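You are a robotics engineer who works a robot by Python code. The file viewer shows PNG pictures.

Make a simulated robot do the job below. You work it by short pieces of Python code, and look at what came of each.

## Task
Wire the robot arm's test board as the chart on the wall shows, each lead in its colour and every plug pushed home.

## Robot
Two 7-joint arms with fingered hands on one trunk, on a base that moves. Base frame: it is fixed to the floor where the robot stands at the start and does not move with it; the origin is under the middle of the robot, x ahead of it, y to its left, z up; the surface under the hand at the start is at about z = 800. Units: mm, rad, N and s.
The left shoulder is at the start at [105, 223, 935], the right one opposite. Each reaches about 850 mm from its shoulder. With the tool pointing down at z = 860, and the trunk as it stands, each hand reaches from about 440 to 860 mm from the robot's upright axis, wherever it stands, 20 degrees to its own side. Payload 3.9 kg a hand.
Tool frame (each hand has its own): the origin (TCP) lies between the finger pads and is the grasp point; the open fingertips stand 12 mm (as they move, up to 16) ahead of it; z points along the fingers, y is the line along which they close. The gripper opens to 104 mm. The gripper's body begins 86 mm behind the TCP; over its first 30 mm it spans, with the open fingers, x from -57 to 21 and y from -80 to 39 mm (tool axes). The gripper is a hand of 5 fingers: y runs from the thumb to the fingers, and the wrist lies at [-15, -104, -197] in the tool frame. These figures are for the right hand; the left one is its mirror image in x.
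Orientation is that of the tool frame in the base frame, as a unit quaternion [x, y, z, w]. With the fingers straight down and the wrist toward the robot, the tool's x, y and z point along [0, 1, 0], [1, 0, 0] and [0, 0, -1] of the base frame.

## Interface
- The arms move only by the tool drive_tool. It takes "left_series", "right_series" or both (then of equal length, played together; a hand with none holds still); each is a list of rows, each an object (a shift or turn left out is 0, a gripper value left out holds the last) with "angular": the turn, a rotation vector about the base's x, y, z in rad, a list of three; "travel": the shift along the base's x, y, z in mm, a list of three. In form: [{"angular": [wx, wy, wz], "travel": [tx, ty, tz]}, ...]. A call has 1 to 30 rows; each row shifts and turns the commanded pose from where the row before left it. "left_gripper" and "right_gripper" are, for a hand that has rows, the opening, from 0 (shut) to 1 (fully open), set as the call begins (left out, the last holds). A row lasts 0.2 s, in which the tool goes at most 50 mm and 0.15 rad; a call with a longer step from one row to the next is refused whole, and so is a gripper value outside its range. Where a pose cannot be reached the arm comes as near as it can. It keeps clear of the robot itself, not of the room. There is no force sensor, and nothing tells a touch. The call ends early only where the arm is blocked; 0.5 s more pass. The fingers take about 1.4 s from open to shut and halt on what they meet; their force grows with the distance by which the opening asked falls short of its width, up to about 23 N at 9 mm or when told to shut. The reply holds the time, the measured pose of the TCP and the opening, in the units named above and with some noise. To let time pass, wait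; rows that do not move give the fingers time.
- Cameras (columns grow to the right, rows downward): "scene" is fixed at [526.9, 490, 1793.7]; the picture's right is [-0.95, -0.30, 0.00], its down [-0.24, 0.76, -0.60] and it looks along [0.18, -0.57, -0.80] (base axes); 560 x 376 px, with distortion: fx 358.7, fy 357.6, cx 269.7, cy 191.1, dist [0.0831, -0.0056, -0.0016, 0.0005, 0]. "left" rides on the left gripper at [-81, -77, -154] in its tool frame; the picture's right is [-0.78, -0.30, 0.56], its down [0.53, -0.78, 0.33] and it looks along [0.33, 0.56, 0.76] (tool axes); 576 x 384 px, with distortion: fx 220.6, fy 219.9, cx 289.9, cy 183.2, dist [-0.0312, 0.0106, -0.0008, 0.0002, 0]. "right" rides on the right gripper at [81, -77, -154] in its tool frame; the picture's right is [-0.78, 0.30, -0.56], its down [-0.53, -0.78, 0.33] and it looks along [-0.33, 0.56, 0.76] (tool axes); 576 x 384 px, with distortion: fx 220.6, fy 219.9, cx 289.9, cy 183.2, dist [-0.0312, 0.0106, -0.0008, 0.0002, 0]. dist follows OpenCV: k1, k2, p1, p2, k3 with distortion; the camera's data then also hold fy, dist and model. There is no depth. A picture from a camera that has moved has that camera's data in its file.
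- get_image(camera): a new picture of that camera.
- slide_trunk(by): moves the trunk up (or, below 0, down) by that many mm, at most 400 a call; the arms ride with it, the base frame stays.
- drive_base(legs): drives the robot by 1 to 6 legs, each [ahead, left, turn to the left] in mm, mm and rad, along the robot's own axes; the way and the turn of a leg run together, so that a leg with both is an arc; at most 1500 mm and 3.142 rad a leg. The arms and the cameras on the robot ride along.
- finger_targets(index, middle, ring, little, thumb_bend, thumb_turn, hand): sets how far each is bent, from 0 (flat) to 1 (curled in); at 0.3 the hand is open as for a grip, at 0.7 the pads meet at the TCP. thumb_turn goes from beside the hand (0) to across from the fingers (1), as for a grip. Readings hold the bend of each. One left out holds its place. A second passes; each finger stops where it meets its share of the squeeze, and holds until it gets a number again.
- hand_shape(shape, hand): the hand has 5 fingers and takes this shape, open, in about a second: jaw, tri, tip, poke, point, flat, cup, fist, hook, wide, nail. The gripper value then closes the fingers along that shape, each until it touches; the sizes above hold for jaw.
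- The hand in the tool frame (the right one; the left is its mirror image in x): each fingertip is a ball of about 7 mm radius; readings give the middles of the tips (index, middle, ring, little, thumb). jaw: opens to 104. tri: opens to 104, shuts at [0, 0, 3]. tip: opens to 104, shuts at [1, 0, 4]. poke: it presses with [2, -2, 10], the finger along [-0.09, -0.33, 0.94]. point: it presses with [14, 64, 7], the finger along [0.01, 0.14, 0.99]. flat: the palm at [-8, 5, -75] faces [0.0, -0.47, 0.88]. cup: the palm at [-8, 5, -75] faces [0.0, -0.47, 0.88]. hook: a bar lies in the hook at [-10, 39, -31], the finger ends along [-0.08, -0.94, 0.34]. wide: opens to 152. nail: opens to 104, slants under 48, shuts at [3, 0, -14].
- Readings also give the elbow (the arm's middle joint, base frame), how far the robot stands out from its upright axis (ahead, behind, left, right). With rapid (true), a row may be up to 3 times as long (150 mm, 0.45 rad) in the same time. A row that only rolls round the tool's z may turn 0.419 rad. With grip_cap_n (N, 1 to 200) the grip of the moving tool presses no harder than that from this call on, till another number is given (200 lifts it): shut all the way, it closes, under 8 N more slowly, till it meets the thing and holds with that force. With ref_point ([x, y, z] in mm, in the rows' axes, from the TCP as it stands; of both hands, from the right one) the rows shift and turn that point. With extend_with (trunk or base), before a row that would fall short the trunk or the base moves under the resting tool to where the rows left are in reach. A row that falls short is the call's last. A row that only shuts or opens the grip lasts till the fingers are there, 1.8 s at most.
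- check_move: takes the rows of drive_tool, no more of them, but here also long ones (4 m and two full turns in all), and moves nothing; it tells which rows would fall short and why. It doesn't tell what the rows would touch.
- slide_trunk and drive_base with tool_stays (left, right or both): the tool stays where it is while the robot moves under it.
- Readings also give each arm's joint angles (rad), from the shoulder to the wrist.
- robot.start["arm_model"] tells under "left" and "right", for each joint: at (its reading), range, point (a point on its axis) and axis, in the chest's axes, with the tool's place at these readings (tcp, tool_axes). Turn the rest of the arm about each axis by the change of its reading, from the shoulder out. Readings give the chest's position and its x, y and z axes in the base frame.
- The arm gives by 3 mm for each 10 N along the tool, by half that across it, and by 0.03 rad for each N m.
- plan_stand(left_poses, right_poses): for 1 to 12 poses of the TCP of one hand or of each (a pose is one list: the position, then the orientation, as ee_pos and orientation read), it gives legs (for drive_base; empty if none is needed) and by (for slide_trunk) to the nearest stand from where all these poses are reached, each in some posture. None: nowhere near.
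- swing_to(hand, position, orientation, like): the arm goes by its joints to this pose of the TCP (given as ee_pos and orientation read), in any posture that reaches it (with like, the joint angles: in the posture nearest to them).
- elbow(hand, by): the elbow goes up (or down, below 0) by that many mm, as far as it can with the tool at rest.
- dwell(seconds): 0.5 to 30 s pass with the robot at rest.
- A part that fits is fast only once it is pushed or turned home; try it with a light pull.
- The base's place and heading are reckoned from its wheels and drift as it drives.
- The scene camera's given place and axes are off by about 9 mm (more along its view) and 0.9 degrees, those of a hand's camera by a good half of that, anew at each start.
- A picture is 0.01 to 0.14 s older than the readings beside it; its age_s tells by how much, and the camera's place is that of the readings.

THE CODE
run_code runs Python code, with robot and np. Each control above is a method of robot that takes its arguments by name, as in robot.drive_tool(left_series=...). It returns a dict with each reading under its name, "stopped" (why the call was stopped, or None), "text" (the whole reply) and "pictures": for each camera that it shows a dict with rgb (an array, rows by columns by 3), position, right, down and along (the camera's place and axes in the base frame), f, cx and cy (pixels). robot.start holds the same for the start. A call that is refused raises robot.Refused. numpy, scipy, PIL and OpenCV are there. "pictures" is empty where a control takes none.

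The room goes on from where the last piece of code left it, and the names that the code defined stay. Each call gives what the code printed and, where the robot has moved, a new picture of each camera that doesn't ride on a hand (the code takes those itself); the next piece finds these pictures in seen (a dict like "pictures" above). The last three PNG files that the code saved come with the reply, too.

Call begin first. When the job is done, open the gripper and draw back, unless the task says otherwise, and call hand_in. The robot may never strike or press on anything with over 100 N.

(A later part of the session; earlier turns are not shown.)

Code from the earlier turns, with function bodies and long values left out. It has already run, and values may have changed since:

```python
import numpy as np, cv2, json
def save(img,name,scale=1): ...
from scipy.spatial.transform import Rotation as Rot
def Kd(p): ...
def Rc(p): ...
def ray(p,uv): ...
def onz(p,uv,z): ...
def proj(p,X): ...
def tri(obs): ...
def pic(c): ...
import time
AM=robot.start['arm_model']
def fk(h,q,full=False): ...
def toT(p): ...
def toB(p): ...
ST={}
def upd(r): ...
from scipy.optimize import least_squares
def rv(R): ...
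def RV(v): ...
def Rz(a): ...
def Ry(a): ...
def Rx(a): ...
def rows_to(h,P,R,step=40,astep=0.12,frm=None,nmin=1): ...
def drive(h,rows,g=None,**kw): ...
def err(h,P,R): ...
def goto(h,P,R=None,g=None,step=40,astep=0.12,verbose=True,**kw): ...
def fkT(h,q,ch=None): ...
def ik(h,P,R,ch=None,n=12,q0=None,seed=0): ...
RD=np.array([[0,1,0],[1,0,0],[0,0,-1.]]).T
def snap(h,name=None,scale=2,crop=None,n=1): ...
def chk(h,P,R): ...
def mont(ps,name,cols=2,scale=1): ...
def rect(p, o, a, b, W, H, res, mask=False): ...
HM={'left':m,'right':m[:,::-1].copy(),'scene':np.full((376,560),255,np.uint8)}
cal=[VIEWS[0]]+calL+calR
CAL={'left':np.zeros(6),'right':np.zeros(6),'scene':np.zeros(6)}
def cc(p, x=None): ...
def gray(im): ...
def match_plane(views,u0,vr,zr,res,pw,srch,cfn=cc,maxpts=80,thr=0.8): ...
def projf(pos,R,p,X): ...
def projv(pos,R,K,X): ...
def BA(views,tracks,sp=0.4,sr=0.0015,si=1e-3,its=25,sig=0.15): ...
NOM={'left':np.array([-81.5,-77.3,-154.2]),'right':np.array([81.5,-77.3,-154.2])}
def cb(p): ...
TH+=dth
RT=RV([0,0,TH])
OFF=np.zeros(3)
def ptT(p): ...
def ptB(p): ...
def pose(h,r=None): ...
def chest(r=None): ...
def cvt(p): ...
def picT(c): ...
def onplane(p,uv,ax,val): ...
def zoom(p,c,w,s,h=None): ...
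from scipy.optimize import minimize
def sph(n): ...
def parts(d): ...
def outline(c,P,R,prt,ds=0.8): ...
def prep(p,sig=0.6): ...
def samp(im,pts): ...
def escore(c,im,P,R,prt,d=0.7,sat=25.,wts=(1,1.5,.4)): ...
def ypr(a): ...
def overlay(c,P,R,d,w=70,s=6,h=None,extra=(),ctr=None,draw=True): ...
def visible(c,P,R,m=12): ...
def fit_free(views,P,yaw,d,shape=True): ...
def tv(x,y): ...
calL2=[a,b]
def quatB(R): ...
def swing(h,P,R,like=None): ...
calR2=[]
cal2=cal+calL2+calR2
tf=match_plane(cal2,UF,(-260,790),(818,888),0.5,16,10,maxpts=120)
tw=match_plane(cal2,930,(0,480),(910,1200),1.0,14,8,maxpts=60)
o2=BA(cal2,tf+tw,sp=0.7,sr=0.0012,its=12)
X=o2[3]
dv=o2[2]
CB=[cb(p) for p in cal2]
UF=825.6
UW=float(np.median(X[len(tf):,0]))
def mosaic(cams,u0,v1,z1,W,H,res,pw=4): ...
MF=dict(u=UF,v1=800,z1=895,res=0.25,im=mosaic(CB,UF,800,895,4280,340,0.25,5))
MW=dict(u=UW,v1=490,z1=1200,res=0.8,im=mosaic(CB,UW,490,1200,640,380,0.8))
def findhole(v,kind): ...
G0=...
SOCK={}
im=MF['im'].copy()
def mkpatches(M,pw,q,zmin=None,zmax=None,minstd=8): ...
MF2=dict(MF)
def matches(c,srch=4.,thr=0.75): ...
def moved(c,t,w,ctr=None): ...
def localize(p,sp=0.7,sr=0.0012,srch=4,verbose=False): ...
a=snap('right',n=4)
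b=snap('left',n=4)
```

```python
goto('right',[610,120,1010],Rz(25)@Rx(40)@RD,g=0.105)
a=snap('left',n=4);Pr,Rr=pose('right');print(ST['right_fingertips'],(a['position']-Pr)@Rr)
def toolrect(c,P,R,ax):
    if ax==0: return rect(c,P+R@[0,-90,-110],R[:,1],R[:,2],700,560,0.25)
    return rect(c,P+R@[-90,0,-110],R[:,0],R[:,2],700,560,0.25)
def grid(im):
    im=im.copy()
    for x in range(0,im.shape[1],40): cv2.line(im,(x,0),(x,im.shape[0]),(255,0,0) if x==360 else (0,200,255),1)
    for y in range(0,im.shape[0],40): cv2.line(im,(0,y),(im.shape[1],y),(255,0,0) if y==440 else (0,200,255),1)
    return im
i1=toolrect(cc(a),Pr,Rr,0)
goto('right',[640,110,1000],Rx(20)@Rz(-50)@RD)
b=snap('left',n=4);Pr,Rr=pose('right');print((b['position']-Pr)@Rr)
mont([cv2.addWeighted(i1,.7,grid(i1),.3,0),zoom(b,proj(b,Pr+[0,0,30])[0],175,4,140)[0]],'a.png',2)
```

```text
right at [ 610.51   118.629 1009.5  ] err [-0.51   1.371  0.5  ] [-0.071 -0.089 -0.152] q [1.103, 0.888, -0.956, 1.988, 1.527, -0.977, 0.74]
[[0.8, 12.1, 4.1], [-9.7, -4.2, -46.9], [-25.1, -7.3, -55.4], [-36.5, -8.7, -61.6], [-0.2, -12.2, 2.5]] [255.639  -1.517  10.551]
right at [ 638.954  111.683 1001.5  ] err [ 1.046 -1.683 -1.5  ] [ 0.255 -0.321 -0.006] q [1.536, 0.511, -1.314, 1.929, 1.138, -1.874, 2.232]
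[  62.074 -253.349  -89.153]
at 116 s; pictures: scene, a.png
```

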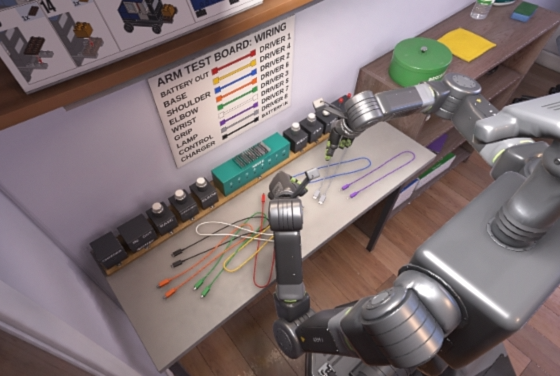

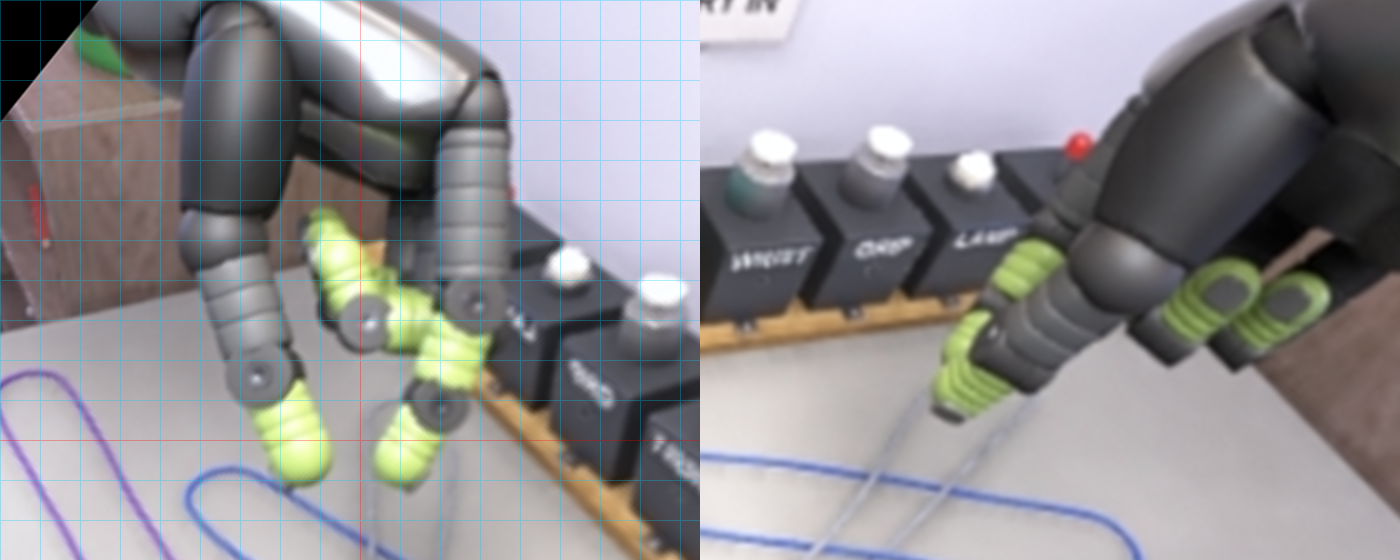

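```python
goto('right',[620,-20,1000],Ry(-15)@RD)
def top(c,u1=830,v1=800,W=1400,H=560,res=0.6,z=804): return rect(c,[u1,v1,z],[0,-1,0],[-1,0,0],W,H,res)
mont([top(CB[k],790,560,1000,760,0.28) for k in(2,7,3,6)],'a.png',2,0.85)
```

```text
right at [617.844 -20.832 999.6  ] err [2.156 0.832 0.4  ] [-0.361 -0.373  0.044] q [1.578, 1.115, -1.529, 2.388, 0.688, -1.344, 1.37]
at 119 s; pictures: scene, a.png
```

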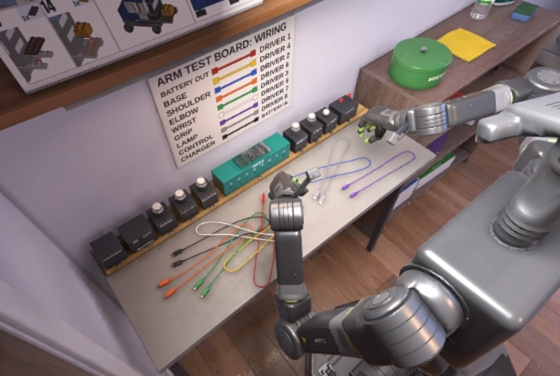

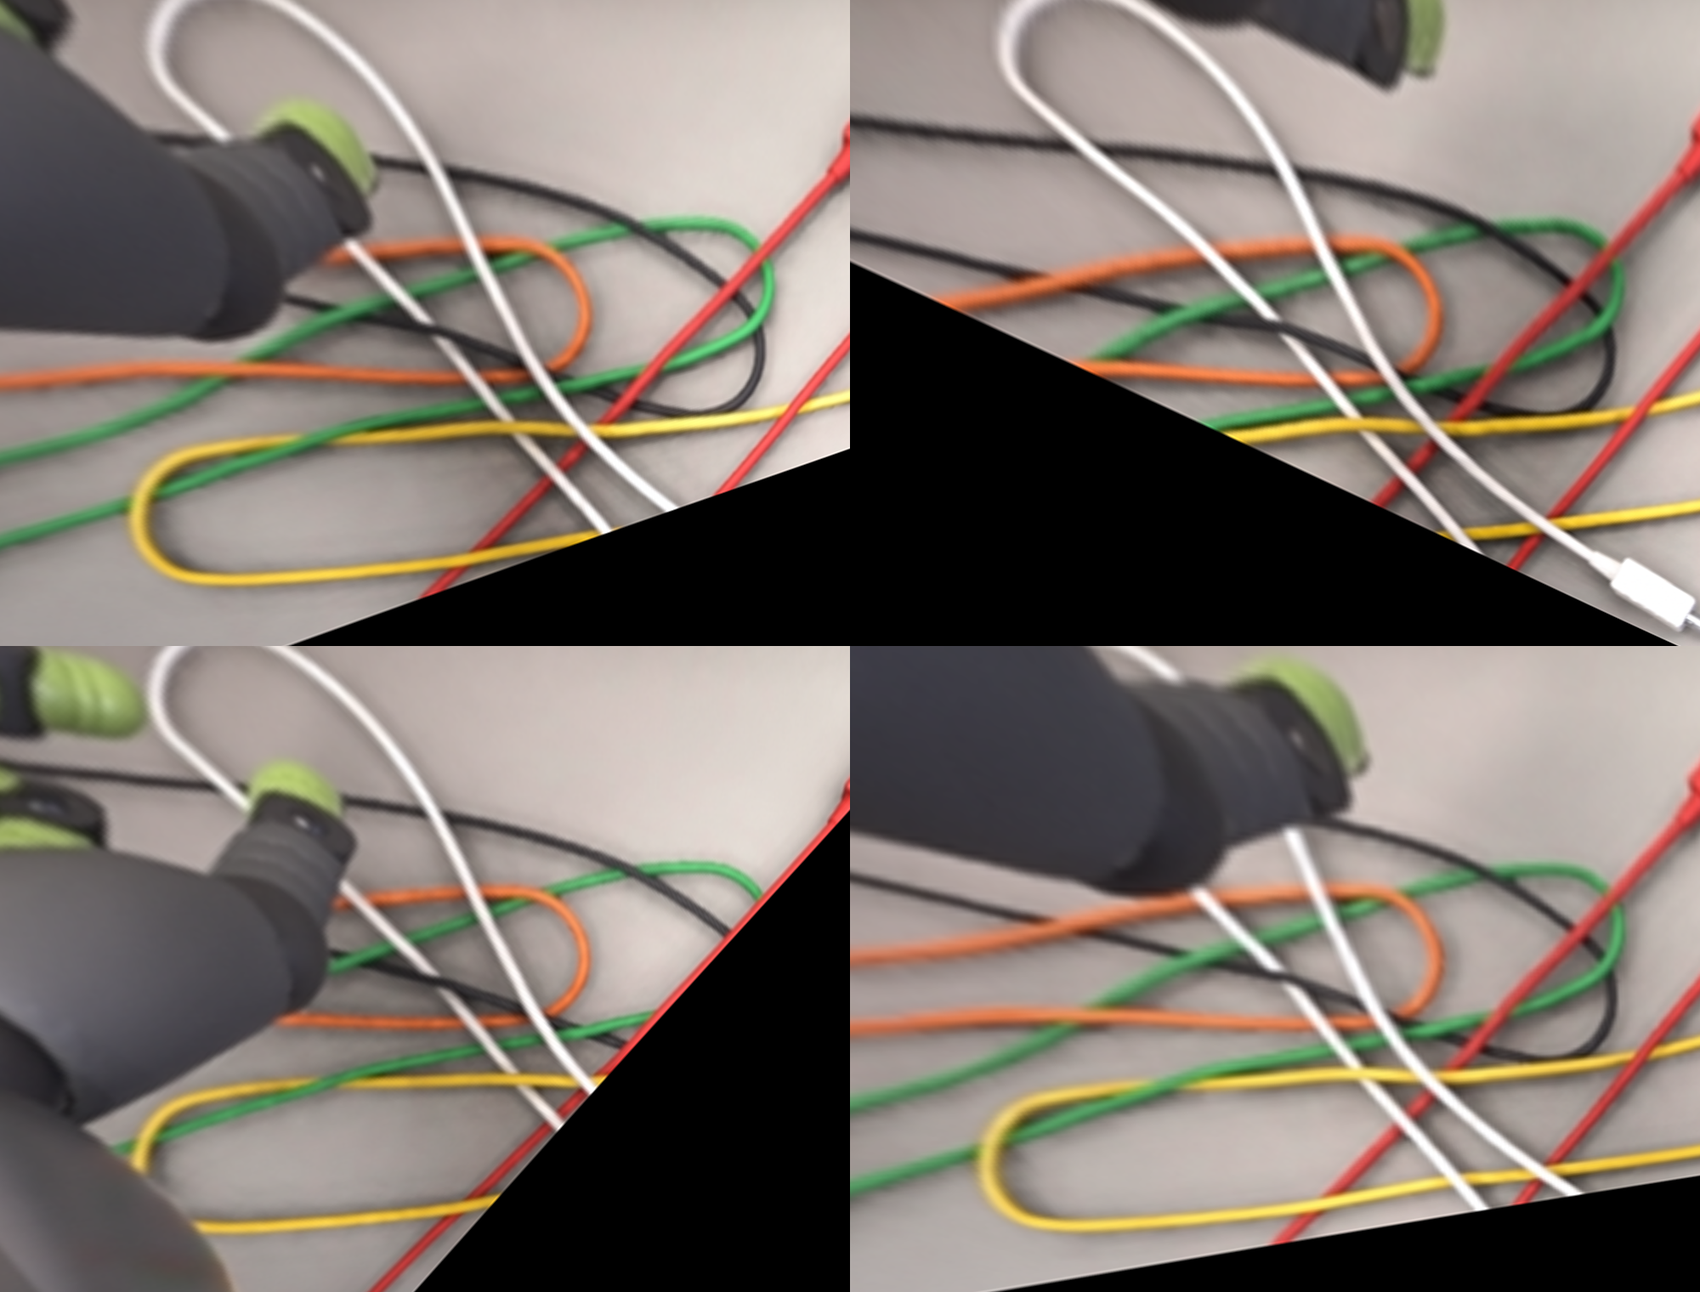

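```python
HS=np.array([[0,12,3,7.5],[0,20,-8,8],[0,28,-35,9],[3,30,-60,10],[3,28,-85,14],[0,-13,3,7.5],[0,-25,-15,9],[0,-33,-48,11],[0,-31,-75,15],
 [-12,15,-32,11],[-28,12,-38,11],[-43,8,-45,11],[-12,32,-50,10],[-28,30,-55,10],[-45,25,-60,10],[-5,5,-95,24],[-35,5,-90,22],[-17,-25,-110,38],[-15,-60,-140,42],[-15,-104,-197,60],[86,-85,-166,26],[45,-80,-160,15]],float)
def hs(h):
    a=HS.copy()
    if h=='left': a[:,0]*=-1
    return a
def spheres(h,q=None,PR=None,ch=None):
    a=hs(h)
    if q is None: P,R=PR;return np.c_[a[:,:3]@R.T+P,a[:,3]]
    P,R,pts=fkT(h,q,ch);S=[np.c_[a[:,:3]@R.T+P,a[:,3]]]
    for t in(.2,.4,.6,.8): S.append([[*(pts[5]*(1-t)+pts[3]*t),52]])
    S.append([[*pts[3],66]])
    for t in(.33,.66): S.append([[*(pts[3]*(1-t)+pts[1]*t),62]])
    return np.concatenate(S)
BOX=np.array([[495,935,-325,780,770,800],[806,935,-300,780,800,814],[UF,905,88,367,814,888],[840,900,170,290,888,905],[UF,905,-257,770,814,875],[842,885,-240,62,875,912],[842,885,400,595,875,912],
 [930,1200,-2000,2000,0,3000],[-1500,1200,815,1200,0,3000],[300,450,755,830,990,1050],[480,935,-1300,-345,0,830],[640,900,-700,-420,830,960],[690,935,-500,830,1230,1400]],float)
def boxd(S):
    lo=BOX[:,0::2];hi=BOX[:,1::2];d=np.maximum(lo[None]-S[:,None,:3],S[:,None,:3]-hi[None])
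    return np.linalg.norm(np.maximum(d,0),axis=2)+np.minimum(d.max(2),0)-S[:,3:4]
def sphd(A,B): return np.linalg.norm(A[:,None,:3]-B[None,:,:3],axis=2)-A[:,3:4]-B[None,:,3]
def cur(h): return spheres(h,np.array(ST[h+'_joint angles']))
def other(h): return 'left' if h=='right' else 'right'
def RA(h,phi,tilt=25,roll=0):
    # index side along the plug's azimuth phi
    R=(Rz(-90)@Rx(tilt) if h=='right' else Rz(90)@Rx(-tilt))@RD
    return Rz(phi)@Rx(roll)@R
CAX={'left':np.array([[-.776,-.297,.557],[.533,-.777,.333],[.333,.556,.762]]).T,'right':np.array([[-.776,.297,-.557],[-.533,-.777,.333],[-.333,.556,.762]]).T}
DT={h:cv2.distanceTransform(np.pad(HM[h],1),cv2.DIST_L2,5)[1:-1,1:-1]-cv2.distanceTransform(255-HM[h],cv2.DIST_L2,5) for h in('left','right')}
def torso():
    c,C=chest();return np.array([[*(c+C@[0,y,z]),115] for y in(-60,60) for z in(-30,-170,-300)]+[[*(c+C@[40,0,230]),130]])
def plan_obs(h,T,dirv,OS,dist=170,n=6,wd=1.0,q0=None,zmin=850,wq=0.25):
    rg=np.array(AM[h]['range']);q0=np.array(ST[h+'_joint angles'] if q0 is None else q0);dirv=np.array(dirv,float);dirv/=np.linalg.norm(dirv);TS=torso()
    def parts_(q):
        S=spheres(h,q);P,R,pts=fkT(h,q);cp=P+R@NOM[h];d=(T-cp)@(R@CAX[h]);D=np.linalg.norm(d)
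        z=max(d[2],20);uv=np.array([290+220*d[0]/z,183+220*d[1]/z]);uc=np.clip(uv,0,[575,383]);m=samp(DT[h][...,None],uc[None])[0,0]-np.linalg.norm(uv-uc)
        return S,P,R,cp,D,uv,m,d
    def f(q):
        S,P,R,cp,D,uv,m,d=parts_(q)
        return np.r_[(D-dist)/25,wd*((cp-T)/D-dirv)*8,max(0,55-m)/8,max(0,20-d[2])/5,np.maximum(0,30-boxd(S).min(1))/4,np.maximum(0,35-sphd(S,OS).min(1))/4,np.maximum(0,25-sphd(S[:-2],TS).min(1))/5,np.maximum(0,zmin-(S[:22,2]-S[:22,3]))/8,
            np.maximum(0,.25-np.minimum(q-rg[:,0],rg[:,1]-q))*15,wq*(q-q0)]
    rng=np.random.default_rng(1);out=[]
    for i in range(n):
        s=q0 if i==0 else np.array([.8,.6,-.6,1.6,0,-1.0,1.0])+rng.normal(size=7)*[.4,.3,.5,.3,.8,.5,1.2]
        o=least_squares(f,np.clip(s,rg[:,0]+.05,rg[:,1]-.05),bounds=(rg[:,0],rg[:,1]),max_nfev=40);S,P,R,cp,D,uv,m,d=parts_(o.x)
        out.append(dict(cost=o.cost,q=o.x,P=P,R=R,cam=cp,D=D,uv=uv,env=boxd(S).min(),oth=sphd(S,OS).min()))
    out.sort(key=lambda x:x['cost']);return out
def show(o): print('cost %.1f D %.0f env %.0f oth %.0f'%(o['cost'],o['D'],o['env'],o['oth']),'q',o['q'].round(2),'P',o['P'].round(),'cam',o['cam'].round(),'uv',o['uv'].round())
s=ik('right',np.array([608,28,810]),RA('right',86),n=5,q0=ST['right_joint angles'])
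for x in s: print('pick',x)
Pi=SOCK['LAMP']+[-30,0,3];s=ik('right',Pi,RA('right',0),n=5,q0=ST['right_joint angles'])
for x in s: print('ins',x,boxd(spheres('right',x[1])).min())
t0=time.time()
for o in plan_obs('left',SOCK['LAMP']+[-8,0,0],[-.5,.83,.25],spheres('right',s[0][1])): show(o)
print(time.time()-t0)
```

```text
pick (np.float64(0.4375986322247494), array([ 0.863,  1.04 , -1.32 ,  2.076,  0.492, -0.81 ,  1.517]), array([ 329.844, -306.493, 1044.405]))
ins (np.float64(0.3577115125329073), array([ 0.713, -0.044, -0.013,  1.304,  2.457,  1.557, -1.533]), array([412.527, -19.41 , 921.145])) 21.233933049733082
ins (np.float64(0.28458402668216154), array([ 0.954,  0.457, -0.878,  1.303,  0.138, -1.723,  2.185]), array([ 438.723, -165.044,  991.019])) 21.239797952138474
cost 10.0 D 274 env 28 oth 34 q [ 0.92  0.01 -0.97  1.22 -0.32 -0.52  0.4 ] P [844.  78. 948.] cam [654.  79. 943.] uv [484.  53.]
cost 15.1 D 275 env 27 oth 34 q [ 0.65 -0.1  -0.9   1.29 -0.66 -0.69  0.53] P [782.  71. 865.] cam [594.  41. 879.] uv [379.  56.]
cost 23.3 D 327 env 45 oth 33 q [ 0.7   0.07 -0.84  1.57 -0.04 -1.21  1.05] P [740. 138. 858.] cam [ 624.   95. 1003.] uv [522.  76.]
cost 11350.7 D 720 env 35 oth 381 q [ 0.79  0.63 -0.42  1.33 -0.93 -1.36  1.03] P [ 766.  766. 1057.] cam [ 789.  578. 1032.] uv [618. -87.]
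cost 13374.7 D 776 env 0 oth 368 q [ 0.91  0.47 -0.08  1.2  -1.15 -1.01  0.82] P [ 793.  802. 1140.] cam [ 810.  615. 1102.] uv [ 656. -141.]
cost 15501.5 D 841 env -25 oth 304 q [ 1.21 -0.1   0.98  1.44 -0.47  0.57  0.25] P [ 680.  778. 1335.] cam [ 688.  602. 1261.] uv [601.  14.]
4.255950212478638
at 119 s; pictures: none, as the robot has not moved
```

```python
def basepose():
    x,y,t=ST['robot x, y, heading'];p=ptT([x,y,0]);return np.array([p[0],p[1],np.degrees(t-TH)])
def reloc(hands=('left','right'),srch=12,views=None):
    global RT,OFF,TH
    for it in range(2):
        vs=[snap(h,n=3) for h in hands];ob=[]
        for p in vs:
            c=cc(p);X,uv=matches(c,srch if it==0 else 4,0.8)
            if len(X)>=4: ob.append((c,X,uv))
        if not ob: print('reloc: nothing seen');return
        ctr=np.array([UF,np.mean([o[1][:,1].mean() for o in ob]),0])
        def f(x):
            out=[]
            for k,(c,X,uv) in enumerate(ob):
                e=x[3+6*k:9+6*k];q=moved(moved(c,e[:3],e[3:]/500),np.array([x[0],x[1],0]),[0,0,x[2]/500],ctr)
                out+=[((projf(q['position'],Rc(q),q,X)-uv)/0.2).ravel(),e/0.6]
            return np.concatenate(out+[x[:3]/15])
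        o=least_squares(f,np.zeros(3+6*len(ob)),loss='soft_l1');x=o.x
        Rw=RV([0,0,x[2]/500]);OFF=Rw@(OFF-ctr)+ctr+[x[0],x[1],0];TH-=x[2]/500;RT=RV([0,0,TH])
        print('reloc',[len(o_[1]) for o_ in ob],'shift',x[:2],'mrad %.1f'%(x[2]*2),'med %.2f'%(np.median(abs(o.fun))*.2))
        if np.abs(x[:3]).max()<2.5: break
    print('base',basepose())
def base_to(u,v,yaw=0,**kw):
    b=basepose();d=Rz(-b[2])@[u-b[0],v-b[1],0];legs=[[float(d[0]),float(d[1]),0]]
    if abs(yaw-b[2])>1: legs.append([0,0,float(np.radians(yaw-b[2]))])
    upd(robot.drive_base(legs=legs,**kw));upd(robot.dwell(seconds=0.5))
print(basepose());reloc()
base_to(180,35);reloc()
s=ik('right',np.array([608,28,810]),RA('right',86),n=5,q0=ST['right_joint angles'])
for x in s: print('pick',x)
s=ik('right',Pi,RA('right',0),n=5,q0=ST['right_joint angles'])
for x in s: print('ins',x,boxd(spheres('right',x[1])).min())
OB=plan_obs('left',SOCK['LAMP']+[-8,0,0],[-.5,.83,.25],spheres('right',s[0][1]))
for o in OB[:3]: show(o)
```

```text
[173.895 191.284  -0.275]
reloc [86, 64] shift [ 1.126 -0.589] mrad -0.9 med 0.04
base [175.04  191.261  -0.325]
reloc [52, 29] shift [-1.022  6.163] mrad 1.6 med 0.04
reloc [53, 30] shift [ 0.069 -0.073] mrad 0.5 med 0.04
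base [182.835  37.087  -0.434]
pick (np.float64(0.49204454877011994), array([ 0.61 ,  0.499, -1.041,  2.021,  0.258, -1.25 ,  1.401]), array([ 367.685, -328.164,  919.709]))
pick (np.float64(0.49196603139551476), array([ 0.998,  0.603, -1.495,  2.021,  0.323, -1.142,  1.785]), array([ 430.468, -356.369, 1002.724]))
ins (np.float64(0.24591764623589452), array([ 1.313,  0.235, -1.533,  1.177, -2.519,  1.761, -0.489]), array([ 509.521, -244.225, 1068.876])) 21.23360179171948
ins (np.float64(0.23163253981046242), array([ 0.775, -0.17 , -0.346,  1.177,  2.485,  1.748, -1.228]), array([ 429.966, -124.831,  937.333])) 21.238604841964616
ins (np.float64(0.13487684522029708), array([ 1.029,  0.148, -1.009,  1.177,  0.093, -1.872,  2.348]), array([ 478.777, -218.734,  992.641])) 21.233168710247924
cost 11.2 D 272 env 28 oth 34 q [ 0.45  0.17 -0.5   1.55 -0.52 -0.12  0.6 ] P [813.  74. 931.] cam [623.  62. 912.] uv [522. 140.]
cost 12.0 D 255 env 29 oth 35 q [ 0.55  0.23 -0.76  1.68 -0.4  -1.    0.84] P [777.  93. 864.] cam [621.  14. 940.] uv [510.  54.]
cost 12.5 D 261 env 28 oth 34 q [ 0.76  0.39 -1.05  1.69 -0.25 -1.06  1.07] P [777.  93. 864.] cam [620.  21. 945.] uv [495.  54.]
at 121 s; pictures: scene
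```

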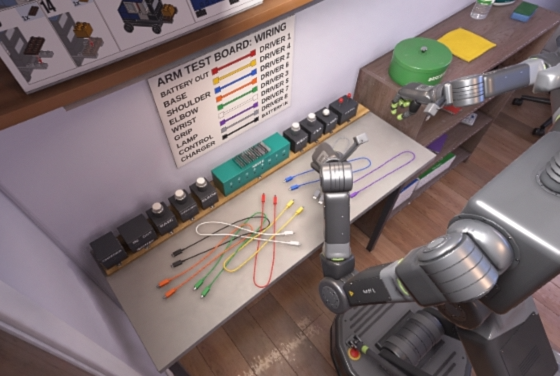

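```python
goto('left',[620,330,1000],Rx(-25)@RD)
goto('right',[680,20,900],RA('right',70))
def toolpose(c):
    # tool pose from a (localised, calibrated) camera
    h=c['h'];x=CAL[h];u,_,vt=np.linalg.svd(CAX[h]);A=u@vt
    R0_=Rc(c)@RV(x[3:]).T;pos=c['position']-R0_@x[:3];R=R0_@A.T
    return pos-R@NOM[h],R
def step(h,d,w=(0,0,0),n=1,g=None,**kw):
    return drive(h,[dict(travel=list(map(float,toB(d)/n)),angular=list(map(float,toB(w)/n)))]*n,g,**kw)
cmd=np.zeros(3);ref=None
for d in [(0,0,0),(0,0,0),(1,0,0),(1,0,0),(0,1,0),(0,1,0),(0,0,1),(0,0,1),(-.5,-.5,-.5),(-.5,-.5,-.5),(20,0,0),(20,0,0),(0,0,-20),(-41,-1,19)]:
    step('right',d);cmd+=d;p=snap('right',n=3);c=localize(p,sp=1.5,sr=0.003);Pv,Rv=toolpose(c);Pc,Rcam=toolpose(cc(p))
    if ref is None: ref=(Pv,Rv)
    print(cmd,'vis-cmd',(Pv-ref[0]-cmd).round(2),(rv(Rv@ref[1].T)*1e3).round(1),'cam-vis',(Pc-Pv).round(2),'tcp-vis',(p['P']-Pv).round(2),c['nm'],ST['time'])
```

```text
left at [ 619.711  330.317 1000.6  ] err [ 0.289 -0.317 -0.6  ] [0.328 0.079 0.092] q [0.452, 0.698, 0.19, 2.084, 1.084, -1.71, 0.536]
right at [682.239  19.179 899.9  ] err [-2.239  0.821  0.1  ] [ 0.365 -0.094  0.165] q [1.283, 0.515, -1.487, 1.941, 0.543, -1.372, 1.969]
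[0. 0. 0.] vis-cmd [0. 0. 0.] [0. 0. 0.] cam-vis [ 0.09  1.83 -0.21] tcp-vis [0.44 1.25 0.35] 34 125.6
[0. 0. 0.] vis-cmd [0.1  0.   0.04] [-0.4 -0.  -0.1] cam-vis [ 0.06  1.71 -0.23] tcp-vis [0.4  1.16 0.31] 34 125.9
[1. 0. 0.] vis-cmd [-0.9  -0.12  0.04] [-0.5  0.  -0.4] cam-vis [ 0.04  1.81 -0.24] tcp-vis [0.45 1.21 0.31] 34 126.2
[2. 0. 0.] vis-cmd [-1.43 -0.2  -1.19] [0.2 0.1 0.2] cam-vis [ 1.06  1.38 -0.32] tcp-vis [0.33 0.92 1.04] 34 126.9
[2. 1. 0.] vis-cmd [-0.21 -0.4  -1.11] [-0.9  1.  -1.1] cam-vis [0.47 3.77 0.51] tcp-vis [-1.58  1.57  0.66] 4 127.3
[2. 2. 0.] vis-cmd [-0.69 -0.91 -0.57] [-0.7  1.3 -0.7] cam-vis [0.45 2.3  0.06] tcp-vis [ 0.45  2.19 -0.48] 34 127.8
[2. 2. 1.] vis-cmd [-1.15 -0.24 -1.61] [-0.6  1.6 -0.5] cam-vis [0.89 2.9  1.36] tcp-vis [0.08 1.34 0.96] 34 128.3
[2. 2. 2.] vis-cmd [-0.77 -0.14 -1.67] [-0.5  1.5 -0.2] cam-vis [0.97 1.71 0.88] tcp-vis [0.46 1.72 1.72] 35 128.8
[1.5 1.5 1.5] vis-cmd [-0.07  0.48 -0.34] [-0.5  1.  -0.1] cam-vis [-0.29  1.2   0.65] tcp-vis [-0.06  1.17  0.99] 35 129.3
[1. 1. 1.] vis-cmd [ 0.08  0.44 -0.15] [-1.   0.5 -0.8] cam-vis [ 1.12  1.07 -0.19] tcp-vis [-0.47  1.22 -0.2 ] 34 129.8
[21.  1.  1.] vis-cmd [-0.57 -0.32 -0.62] [ 4.8 -5.4  0.4] cam-vis [0.23 1.46 0.3 ] tcp-vis [-0.12  1.01  1.67] 32 130.6
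[41.  1.  1.] vis-cmd [-0.33  1.27 -1.42] [ 4.4 -1.4  0.2] cam-vis [1.78 0.78 0.81] tcp-vis [0.55 1.21 1.17] 32 131.3
[ 41.   1. -19.] vis-cmd [-0.56  0.09  0.28] [ 4.  -3.8 -1.2] cam-vis [ 0.87  1.15 -1.38] tcp-vis [0.32 0.31 0.37] 26 131.9
[0. 0. 0.] vis-cmd [-1.05  0.05 -1.23] [ 5.4 -6.5 -1.1] cam-vis [ 2.17  2.18 -0.03] tcp-vis [ 0.48  1.86 -0.42] 31 132.6
at 133 s; pictures: scene
```

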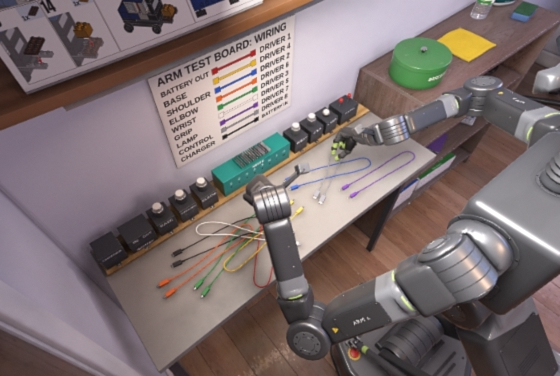

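```python
BIAS={'left':[],'right':[]}
def bias(h): return np.mean(BIAS[h][-5:],0) if BIAS[h] else np.zeros(3)
def look(h,n=3,srch=6,use=True):
    p=snap(h,n=n);c0=cc(p);Pc,Rcam=toolpose(c0);raw=(Pc+p['P'])/2
    # prior: fused reading + running bias
    q=dict(p);q['position']=p['position']+raw+bias(h)-Pc
    c=localize(q,sp=0.7,sr=0.0012,srch=srch);c['Pt'],c['Rt']=toolpose(c)
    if use and c['nm']>=10: BIAS[h].append(c['Pt']-raw)
    return c
def now(h):
    p=picT(h);p['h']=h;Pc,Rcam=toolpose(cc(p));return (Pc+pose(h)[0])/2+bias(h),Rcam
def go(h,P,R,g=None,stepmm=40,astep=0.12,verbose=False,tol=2.5,**kw):
    r=drive(h,rows_to(h,P,R,stepmm,astep,frm=now(h)),g,**kw)
    p,Rr=now(h);e=np.array(P)-p;a=np.degrees(rv(R@Rr.T))
    if verbose or np.linalg.norm(e)>tol or np.linalg.norm(a)>1: print(h,'at',p.round(1),'err',e.round(1),a.round(1),'q',r[h+'_joint angles'],'elb',ptT(r[h+'_elbow']).round())
    return e
DIM={'b':[25.5,11,10.5,9.5,2.75],'a':[25.3,10,10,14,1.75],'usb':[24,16,8,12,2.25,6],'c':[24,12,7,7,1.25,4.15]}
def fit_table(cs,P,yaw,d,rng=3,z=None):
    prt=parts(d);z=z or 800+d[2]/2;best=None
    ims=[prep(c,1.2) for c in cs]
    def mk(ims,dd): return lambda x:-np.mean([escore(c,im,np.array([x[0],x[1],z]),Rz(x[2]*4),prt,dd) for c,im in zip(cs,ims)])
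    f=mk(ims,1.2);x0=np.array([P[0],P[1],yaw/4])
    cand=sorted([(f(x0+[a,b,c]),a,b,c) for a in np.linspace(-rng,rng,5) for b in np.linspace(-rng,rng,5) for c in(-1.5,0,1.5)])
    f=mk([prep(c) for c in cs],0.7)
    for cnd in cand[:3]:
        x=x0+cnd[1:];o=minimize(f,x,method='Nelder-Mead',options=dict(initial_simplex=np.r_[[x],x+np.eye(3)*.8],xatol=.03,fatol=1e-4))
        if best is None or o.fun<best.fun: best=o
    x=best.x;print('plug',x[:2].round(1),'yaw %.1f score %.2f'%(x[2]*4,-best.fun));return np.array([x[0],x[1],z]),x[2]*4
def graspP(h,Pp,yaw,tilt=25,back=1.5,zt=807.5):
    R=RA(h,yaw,tilt);G=np.array(Pp,float)-Rz(yaw)@[back,0,0];G[2]=zt
    return G-R@[0,-0.3,3.3],R
h='right';d=DIM['a'];Pp,yaw=np.array([608.4,28.2,805]),85.4
P,R=graspP(h,Pp,yaw)
go(h,P+[0,-25,60],R,g=0.24,verbose=True);c1=look(h)
go(h,P+[0,-20,25],R);c2=look(h);print(c1['nm'],c2['nm'],BIAS)
Pp,yaw=fit_table([c1,c2],Pp,yaw,d)
tips=c2['Pt']+c2['tips']@c2['Rt'].T
mont([overlay(c,Pp,Rz(yaw),d,110,6,80,extra=tips[[0,4]] if c is c2 else()) for c in(c1,c2)],'a.png',2)
```

```text
right at [606.6  -0.9 871.7] err [ 1.9  1.2 -1.2] [ 0.2  0.  -0.2] q [1.236, 0.721, -1.581, 2.171, 0.489, -1.164, 1.852] elb [ 444. -388. 1069.]
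40 33 {'left': [], 'right': [array([ 0.402, -2.305, -0.157]), array([-1.028, -1.972,  0.284])]}
plug [608.5  27.7] yaw 83.5 score 0.52
at 134 s; pictures: scene, a.png
```

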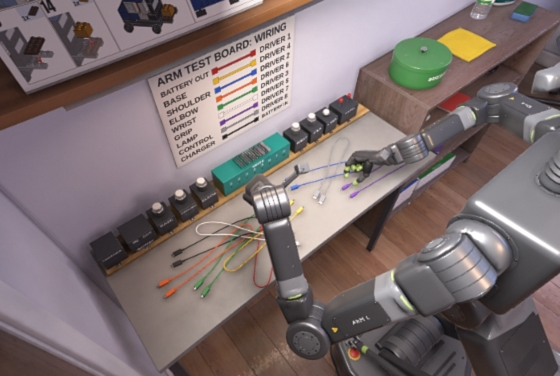

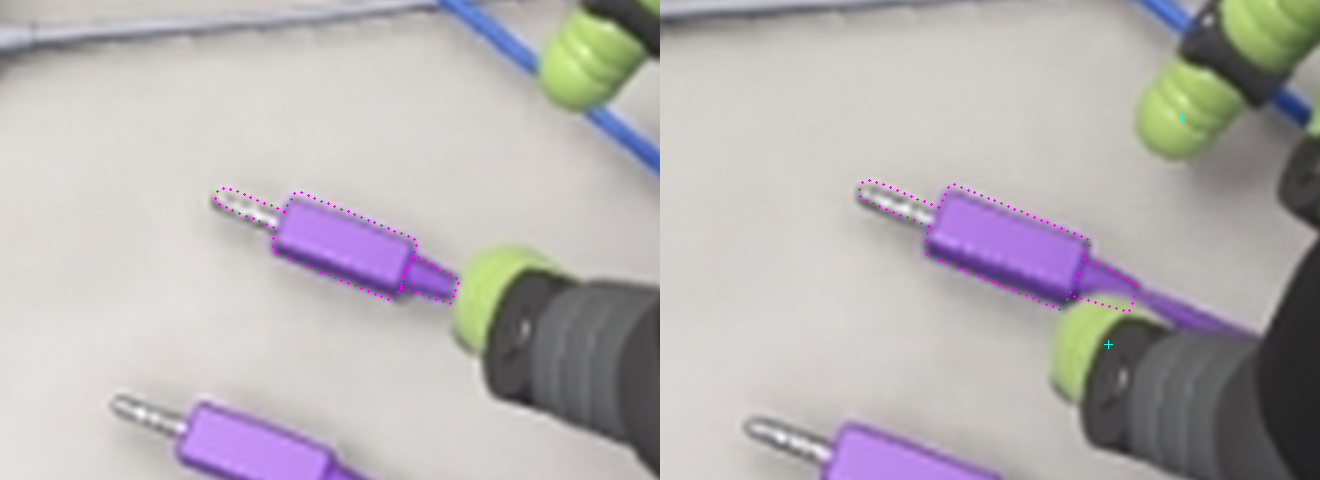

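```python
yaw=84.5;P,R=graspP(h,Pp,yaw)
go(h,P+[0,0,14],R,stepmm=15);look(h)
go(h,P+[0,0,3],R,stepmm=6);look(h);go(h,P,R,stepmm=3,verbose=True);c1=look(h,use=False)
print('tips',c1['Pt']+c1['tips'][[0,4]]@c1['Rt'].T)
step(h,[0,0,0],g=0,grip_cap_n=15);upd(robot.dwell(seconds=0.5));print(ST['right_width'],ST['right_fingertips']);c2=look(h,use=False)
step(h,[0,0,24],n=4);c3=look(h);print(ST['right_width'],ST['right_fingertips'])
Rp=R.T@Rz(yaw);Pl=(Pp-P)@R
mont([overlay(c,c['Pt']+c['Rt']@Pl,c['Rt']@Rp,d,90,6,80) for c in(c1,c2,c3)],'a.png',3)
```

```text
right at [608.4  23.9 813. ] err [ 0.1  0.9 -2.5] [ 0.2  0.4 -0.1] q [1.108, 0.606, -1.621, 2.04, 0.316, -1.141, 1.913] elb [ 448. -357. 1026.]
tips [[627.619  24.8   809.134]
 [588.872  28.321 810.032]]
5.3 [[1.4, 6.9, 3.7], [-8.5, -2.9, -57.1], [-24.8, -5.9, -65.0], [-36.4, -6.3, -69.8], [1.0, -12.5, 2.1]]
5.9 [[1.4, 6.9, 3.7], [-8.0, -1.9, -58.6], [-25.8, -4.3, -65.9], [-36.9, -6.3, -70.4], [1.6, -13.4, 3.4]]
at 140 s; pictures: scene, a.png
```

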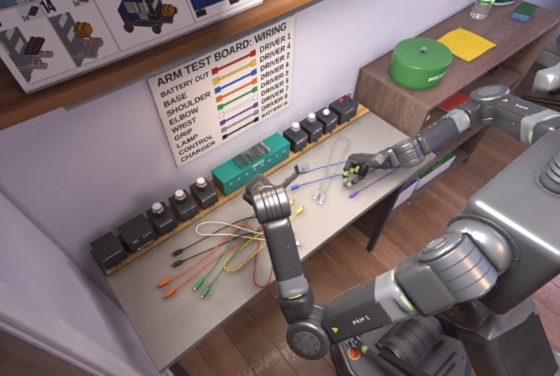

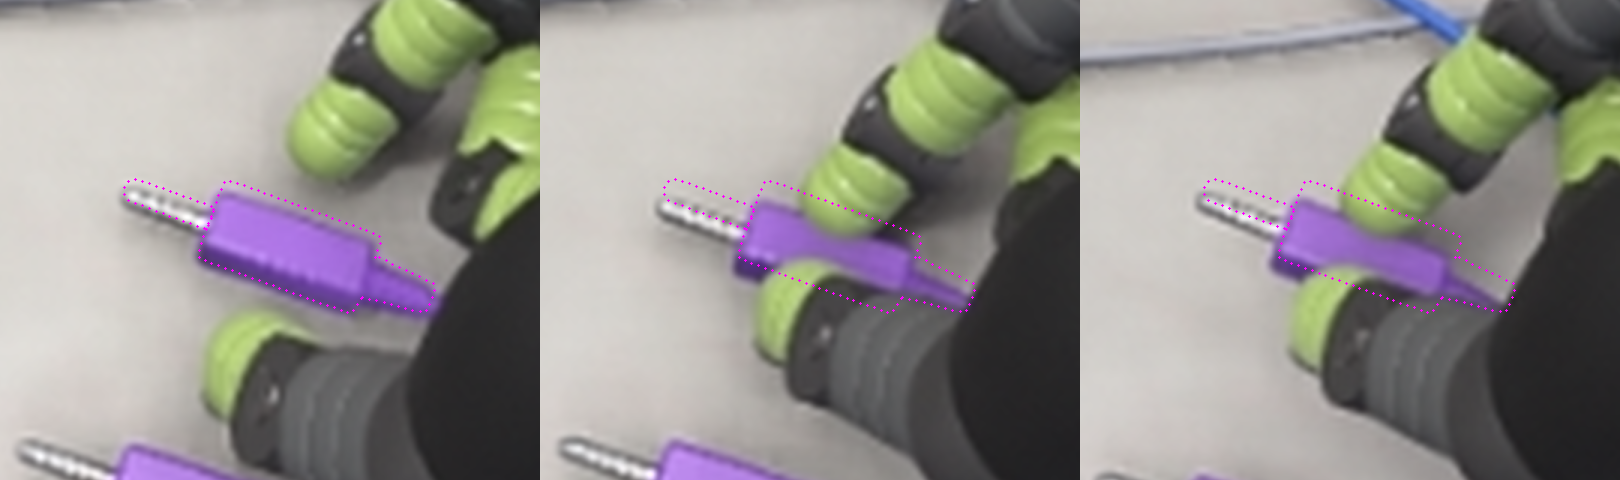

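```python
p0,R0_=now('right');go('right',p0+[20,0,25],R0_,stepmm=15)
p0,R0_=now('right')
OB=plan_obs('left',p0+[0,15,-4],[-.45,.85,.25],cur('right'),dist=140,zmin=830)
for o in OB[:4]: show(o)
print(ST['left_joint angles'],now('left')[0])
```

```text
cost 0.1 D 141 env 30 oth 104 q [ 0.57  0.63 -0.81  1.69  0.78 -0.3  -0.31] P [745. 119. 847.] cam [564. 160. 892.] uv [424.  55.]
cost 0.1 D 140 env 30 oth 106 q [ 0.66  0.69 -0.97  1.67  0.6  -0.17  0.03] P [745. 116. 848.] cam [564. 159. 891.] uv [435.  70.]
cost 0.2 D 140 env 30 oth 115 q [ 0.39  0.48 -0.58  1.58 -0.49  0.23  1.07] P [748. 108. 889.] cam [564. 159. 891.] uv [519. 168.]
cost 5.1 D 176 env 29 oth 92 q [ 0.33  0.55 -0.46  1.98  0.34 -0.97  0.28] P [697. 198. 844.] cam [545. 160. 954.] uv [522.  54.]
[0.45, 0.698, 0.188, 2.082, 1.082, -1.709, 0.536] [ 620.221  331.103 1001.001]
at 142 s; pictures: scene
```

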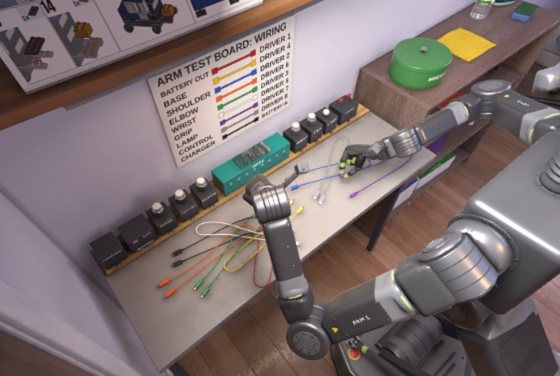

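```python
def pathcheck(h,P,R,n=8,q=None):
    q=np.array(ST[h+'_joint angles'] if q is None else q);p0,R0_,_=fkT(h,q);w=rv(R@R0_.T);rg=np.array(AM[h]['range']);OS=cur(other(h));res=[]
    for t in np.arange(1,n+1)/n:
        Pt=p0+(np.array(P)-p0)*t;Rt=RV(w*t)@R0_
        def f(x):
            p,A,_=fkT(h,x);return np.r_[p-Pt,200*rv(A@Rt.T),1.*(x-q),np.maximum(0,.3-np.minimum(x-rg[:,0],rg[:,1]-x))*5]
        o=least_squares(f,np.clip(q,rg[:,0]+1e-3,rg[:,1]-1e-3),bounds=(rg[:,0],rg[:,1]),max_nfev=15);q=o.x;S=spheres(h,q)
        res.append([np.linalg.norm(o.fun[:6]),boxd(S[:22]).min(),boxd(S[22:]).min(),sphd(S,OS).min()])
    res=np.array(res);return dict(ik=res[:,0].max(),hand=res[:,1].min(),arm=res[:,2].min(),oth=res[:,3].min(),q=q)
def clear(h):
    S=cur(h);return np.array([boxd(S[:22]).min(),boxd(S[22:]).min(),sphd(S,cur(other(h))).min()]).round()
def sgo(h,P,R,g=None,hand=5,stepmm=40,astep=0.12,force=False,**kw):
    pc=pathcheck(h,P,R)
    if not force and (pc['hand']<hand or pc['arm']<5 or pc['oth']<10): raise RuntimeError('path %s %s'%(h,pc))
    p0,R0_=now(h);w=rv(R@R0_.T);n=int(np.ceil(max(np.linalg.norm(np.array(P)-p0)/160,np.linalg.norm(w)/.5,1)))
    for i in range(1,n+1):
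        e=go(h,p0+(np.array(P)-p0)*i/n,RV(w*i/n)@R0_,g if i==1 else None,stepmm,astep,tol=4,**kw);c=clear(h)
        if ST['stopped'] or np.linalg.norm(e)>8: raise RuntimeError('fell short %s %s'%(h,ST['text']))
        if i<n and (c[1]<15 or c[2]<15) and not force: raise RuntimeError('near %s %s'%(h,c))
    print(h,'->',now(h)[0].round(),'clear',c,'q',np.round(ST[h+'_joint angles'],2))
go('right',p0+[0,0,20],R0_,stepmm=15);p0,R0_=now('right')
o=plan_obs('left',p0+[0,15,-4],[-.45,.85,.25],cur('right'),dist=140,zmin=850,n=2)[0];show(o)
sgo('left',o['P'],o['R'])
cL=look('left',n=5);cR=look('right',n=5);print(cL['nm'],cR['nm'],BIAS['left'])
save(cL['rgb'],'a.png',2)
```

```text
cost 0.1 D 140 env 50 oth 113 q [ 0.47  0.56 -0.63  1.73  0.8  -0.38 -0.37] P [747. 125. 868.] cam [564. 159. 911.] uv [447.  56.]
left -> [746. 124. 868.] clear [ 50.  74. 113.] q [ 0.38  0.44 -0.45  1.74  0.91 -0.49 -0.62]
50 25 [array([-1.18 , -0.005,  0.982])]
at 148 s; pictures: scene, a.png
```

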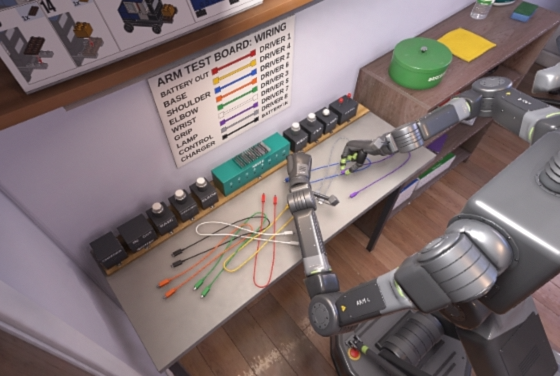

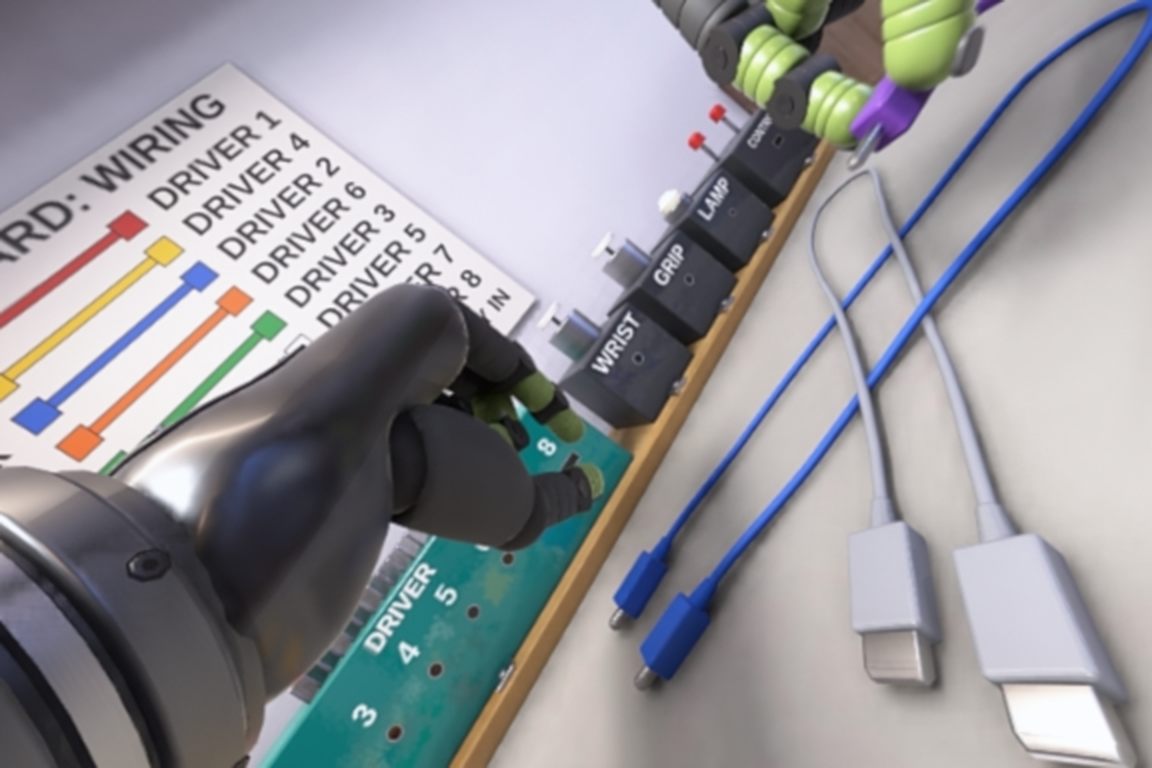

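```python
def vcam(c,X,mm,px,up=(0,0,1)):
    z=np.array(X,float)-c['position'];D=np.linalg.norm(z);z/=D;x=np.cross(z,up);x/=np.linalg.norm(x);y=np.cross(z,x)
    return dict(position=c['position'],right=x,down=y,along=z,f=px*D/mm,fy=px*D/mm,cx=px/2,cy=px/2,dist=np.zeros(5),h=c['h']),D
def vview(c,X,mm=60,px=540,up=(0,0,1),model=None,extra=(),gain=None):
    v,D=vcam(c,X,mm,px,up);im=rect(c,np.array(X)-mm/2*(v['right']+v['down']),v['right'],v['down'],px,px,mm/px)
    if gain: im=(255*(im/255.)**gain).astype(np.uint8)
    if model is not None:
        for pts,n,ww in outline(v,model[0],model[1],parts(model[2]),8):
            for q in pts[ww>2]: cv2.circle(im,(int(round(q[0])),int(round(q[1]))),1,(255,0,255) if len(model)<4 else model[3],-1)
    for E in extra:
        q=proj(v,E)[0];cv2.drawMarker(im,(int(round(q[0])),int(round(q[1]))),(0,255,255),cv2.MARKER_CROSS,11,1)
    return im
def fingermask(c):
    hsv=cv2.cvtColor(c['rgb'],cv2.COLOR_RGB2HSV);m=((hsv[...,0]>33)&(hsv[...,0]<54)&(hsv[...,1]>60)).astype(np.uint8)
    return cv2.GaussianBlur(cv2.dilate(m,np.ones((3,3),np.uint8)).astype(np.float32),(0,0),.7)[...,None]
def escore2(c,im,fm,P,R,prt,d=0.7,sat=25.,wts=(1,2,.4)):
    tot=0;ws=0
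    for (pts,n,w),k in zip(outline(c,P,R,prt),wts):
        g=np.tanh(np.linalg.norm(samp(im,pts+n*d)-samp(im,pts-n*d),axis=1)/sat);m=samp(fm,pts)[:,0]
        tot+=k*(w*(g*(1-m)+0.35*m)).sum();ws+=k*w.sum()
    return tot/ws
def fit6(cs,P,R,d,sg=(3,2,2,8,10,15),nrand=250,pw=0.004,seed=0,sat=25.):
    prt=parts(d);fms=[fingermask(c) for c in cs];sg=np.array(sg,float);rng=np.random.default_rng(seed)
    def ps(x): y=x*sg;return P+R@y[:3],R@ypr(y[3:])
    def mk(sig,dd):
        ims=[prep(c,sig) for c in cs]
        return lambda x:-np.mean([escore2(c,im,fm,*ps(x),prt,dd,sat) for c,im,fm in zip(cs,ims,fms)])+pw*(x@x)
    f1=mk(1.3,1.4);f2=mk(.6,.7)
    cand=sorted([(f1(x),i,x) for i,x in enumerate(np.r_[[np.zeros(6)],rng.normal(size=(nrand,6))*.7])],key=lambda a:a[0])
    def nm(f,x,s,mf): return minimize(f,x,method='Nelder-Mead',options=dict(initial_simplex=np.r_[[x],x+np.eye(6)*s],xatol=.02,fatol=2e-4,maxfev=mf))
    os_=sorted([nm(f2,nm(f1,c_[2],.4,150).x,.2,200) for c_ in cand[:4]],key=lambda o:o.fun);o=nm(f2,os_[0].x,.1,250)
    print('fit6 d',(o.x*sg).round(1),'scores',np.round([-x.fun for x in os_],3));return ps(o.x)
def intool(c,P,R): return (P-c['Pt'])@c['Rt'],c['Rt'].T@R
def fromtool(c,G): return c['Pt']+c['Rt']@G[0],c['Rt']@G[1]
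def tipof(P,R,d): return P+R@[d[0]/2+d[3],0,0]
G=(Pl+[0,-2,0],Rp);t0=time.time()
Pf,Rf=fit6([cL,cR],*fromtool(cR,G),d);print(time.time()-t0)
mont([vview(c,Pf+Rf@[6,0,0],model=m) for m in(None,(Pf,Rf,d,(255,255,0))) for c in(cL,cR)],'a.png',2)
```

```text
fit6 d [ 0.9 -0.4 -1.6  8.6 -5.1  4.4] scores [0.441 0.441 0.437 0.435]
8.774993896484375
at 148 s; pictures: a.png
```

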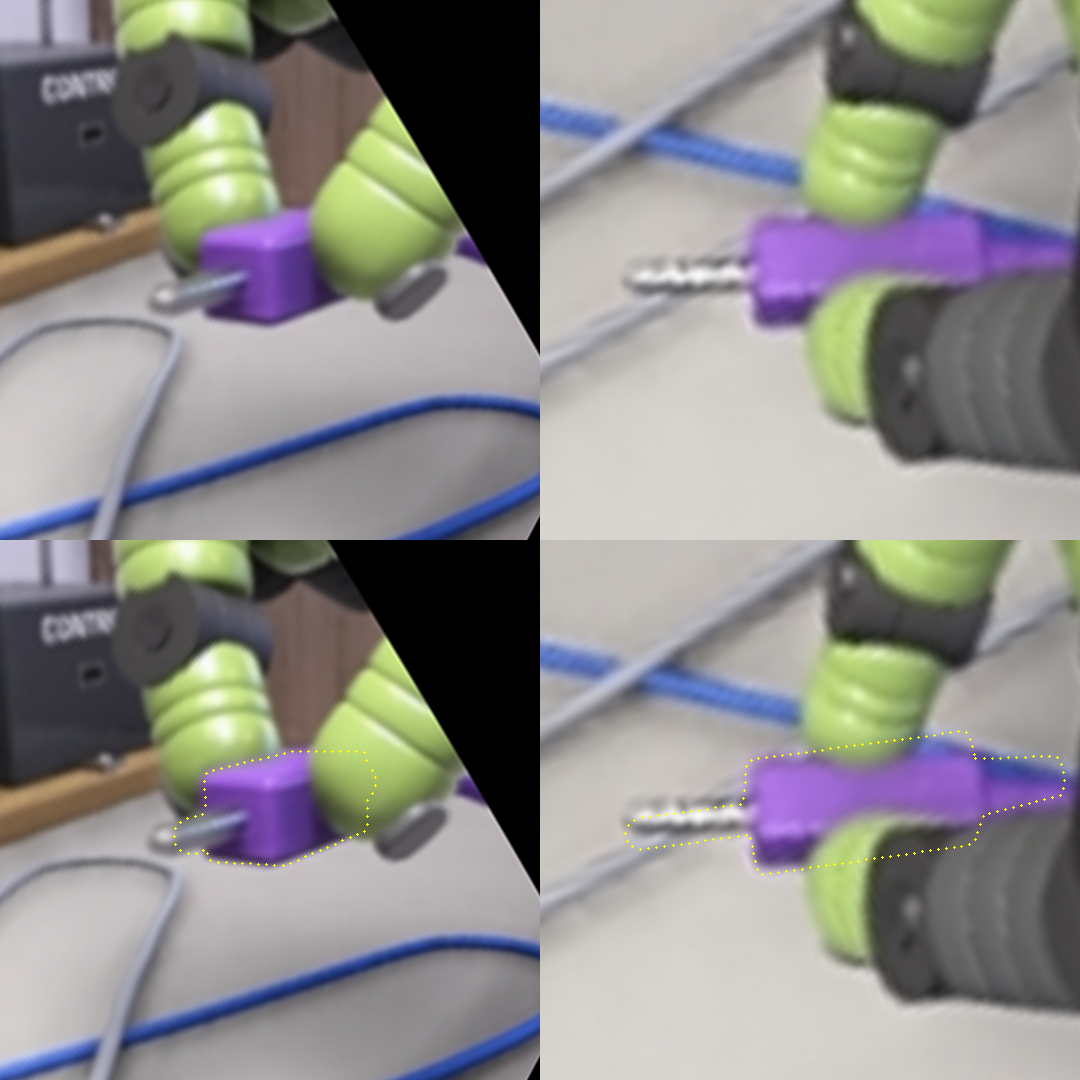

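```python
VV=[]
def views(cs,X,mm=60,px=540,name='a.png',model=None,extra=(),gain=None,cols=None,both=False):
    global VV
    VV=[vcam(c,X,mm,px)[0] for c in cs]
    ims=[vview(c,X,mm,px,model=None if both else model,extra=() if both else extra,gain=gain) for c in cs]
    if both: ims+=[vview(c,X,mm,px,model=model,extra=extra,gain=gain) for c in cs]
    mont(ims,name,cols or len(cs));views.px=px
def click(*pts):
    # pixel places in the montage, one for each view (None to skip)
    ob=[(v,(p[0]%views.px,p[1]%views.px)) for v,p in zip(VV,pts) if p is not None];X,e=tri(ob);print('click',X.round(2),'res',e);return X
def frame(a,R):
    a=a/np.linalg.norm(a);y=np.cross(R[:,2],a);y/=np.linalg.norm(y);return np.stack([a,y,np.cross(a,y)],1)
def angs(R): return Rot.from_matrix(R).as_euler('ZYX',degrees=True).round(1)
views([cL,cR],Pf+Rf@[6,0,0])
t=click((167,298),(641,278));b=click((238,283),(766,272))
print(np.linalg.norm(t-b),angs(frame(t-b,Rf)),angs(fromtool(cR,G)[1]))
d=DIM['a']=[25.3,9.3,9.6,14,1.75]
Rf=frame(t-b,np.eye(3));Pf=t-Rf@[d[0]/2+d[3]-d[4],0,0]
views([cL,cR],Pf+Rf@[6,0,0],model=(Pf,Rf,d,(255,255,0)),px=720)
```

```text
click [627.18  53.29 873.39] res [array([2.9, 1.1]), array([-1.5, -2.4])]
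click [626.82  39.47 871.83] res [array([2.8, 1.1]), array([-1.4, -2.6])]
13.912820433646827 [88.5 -6.4  4.5] [84.7  0.2 -0.3]
at 148 s; pictures: a.png
```

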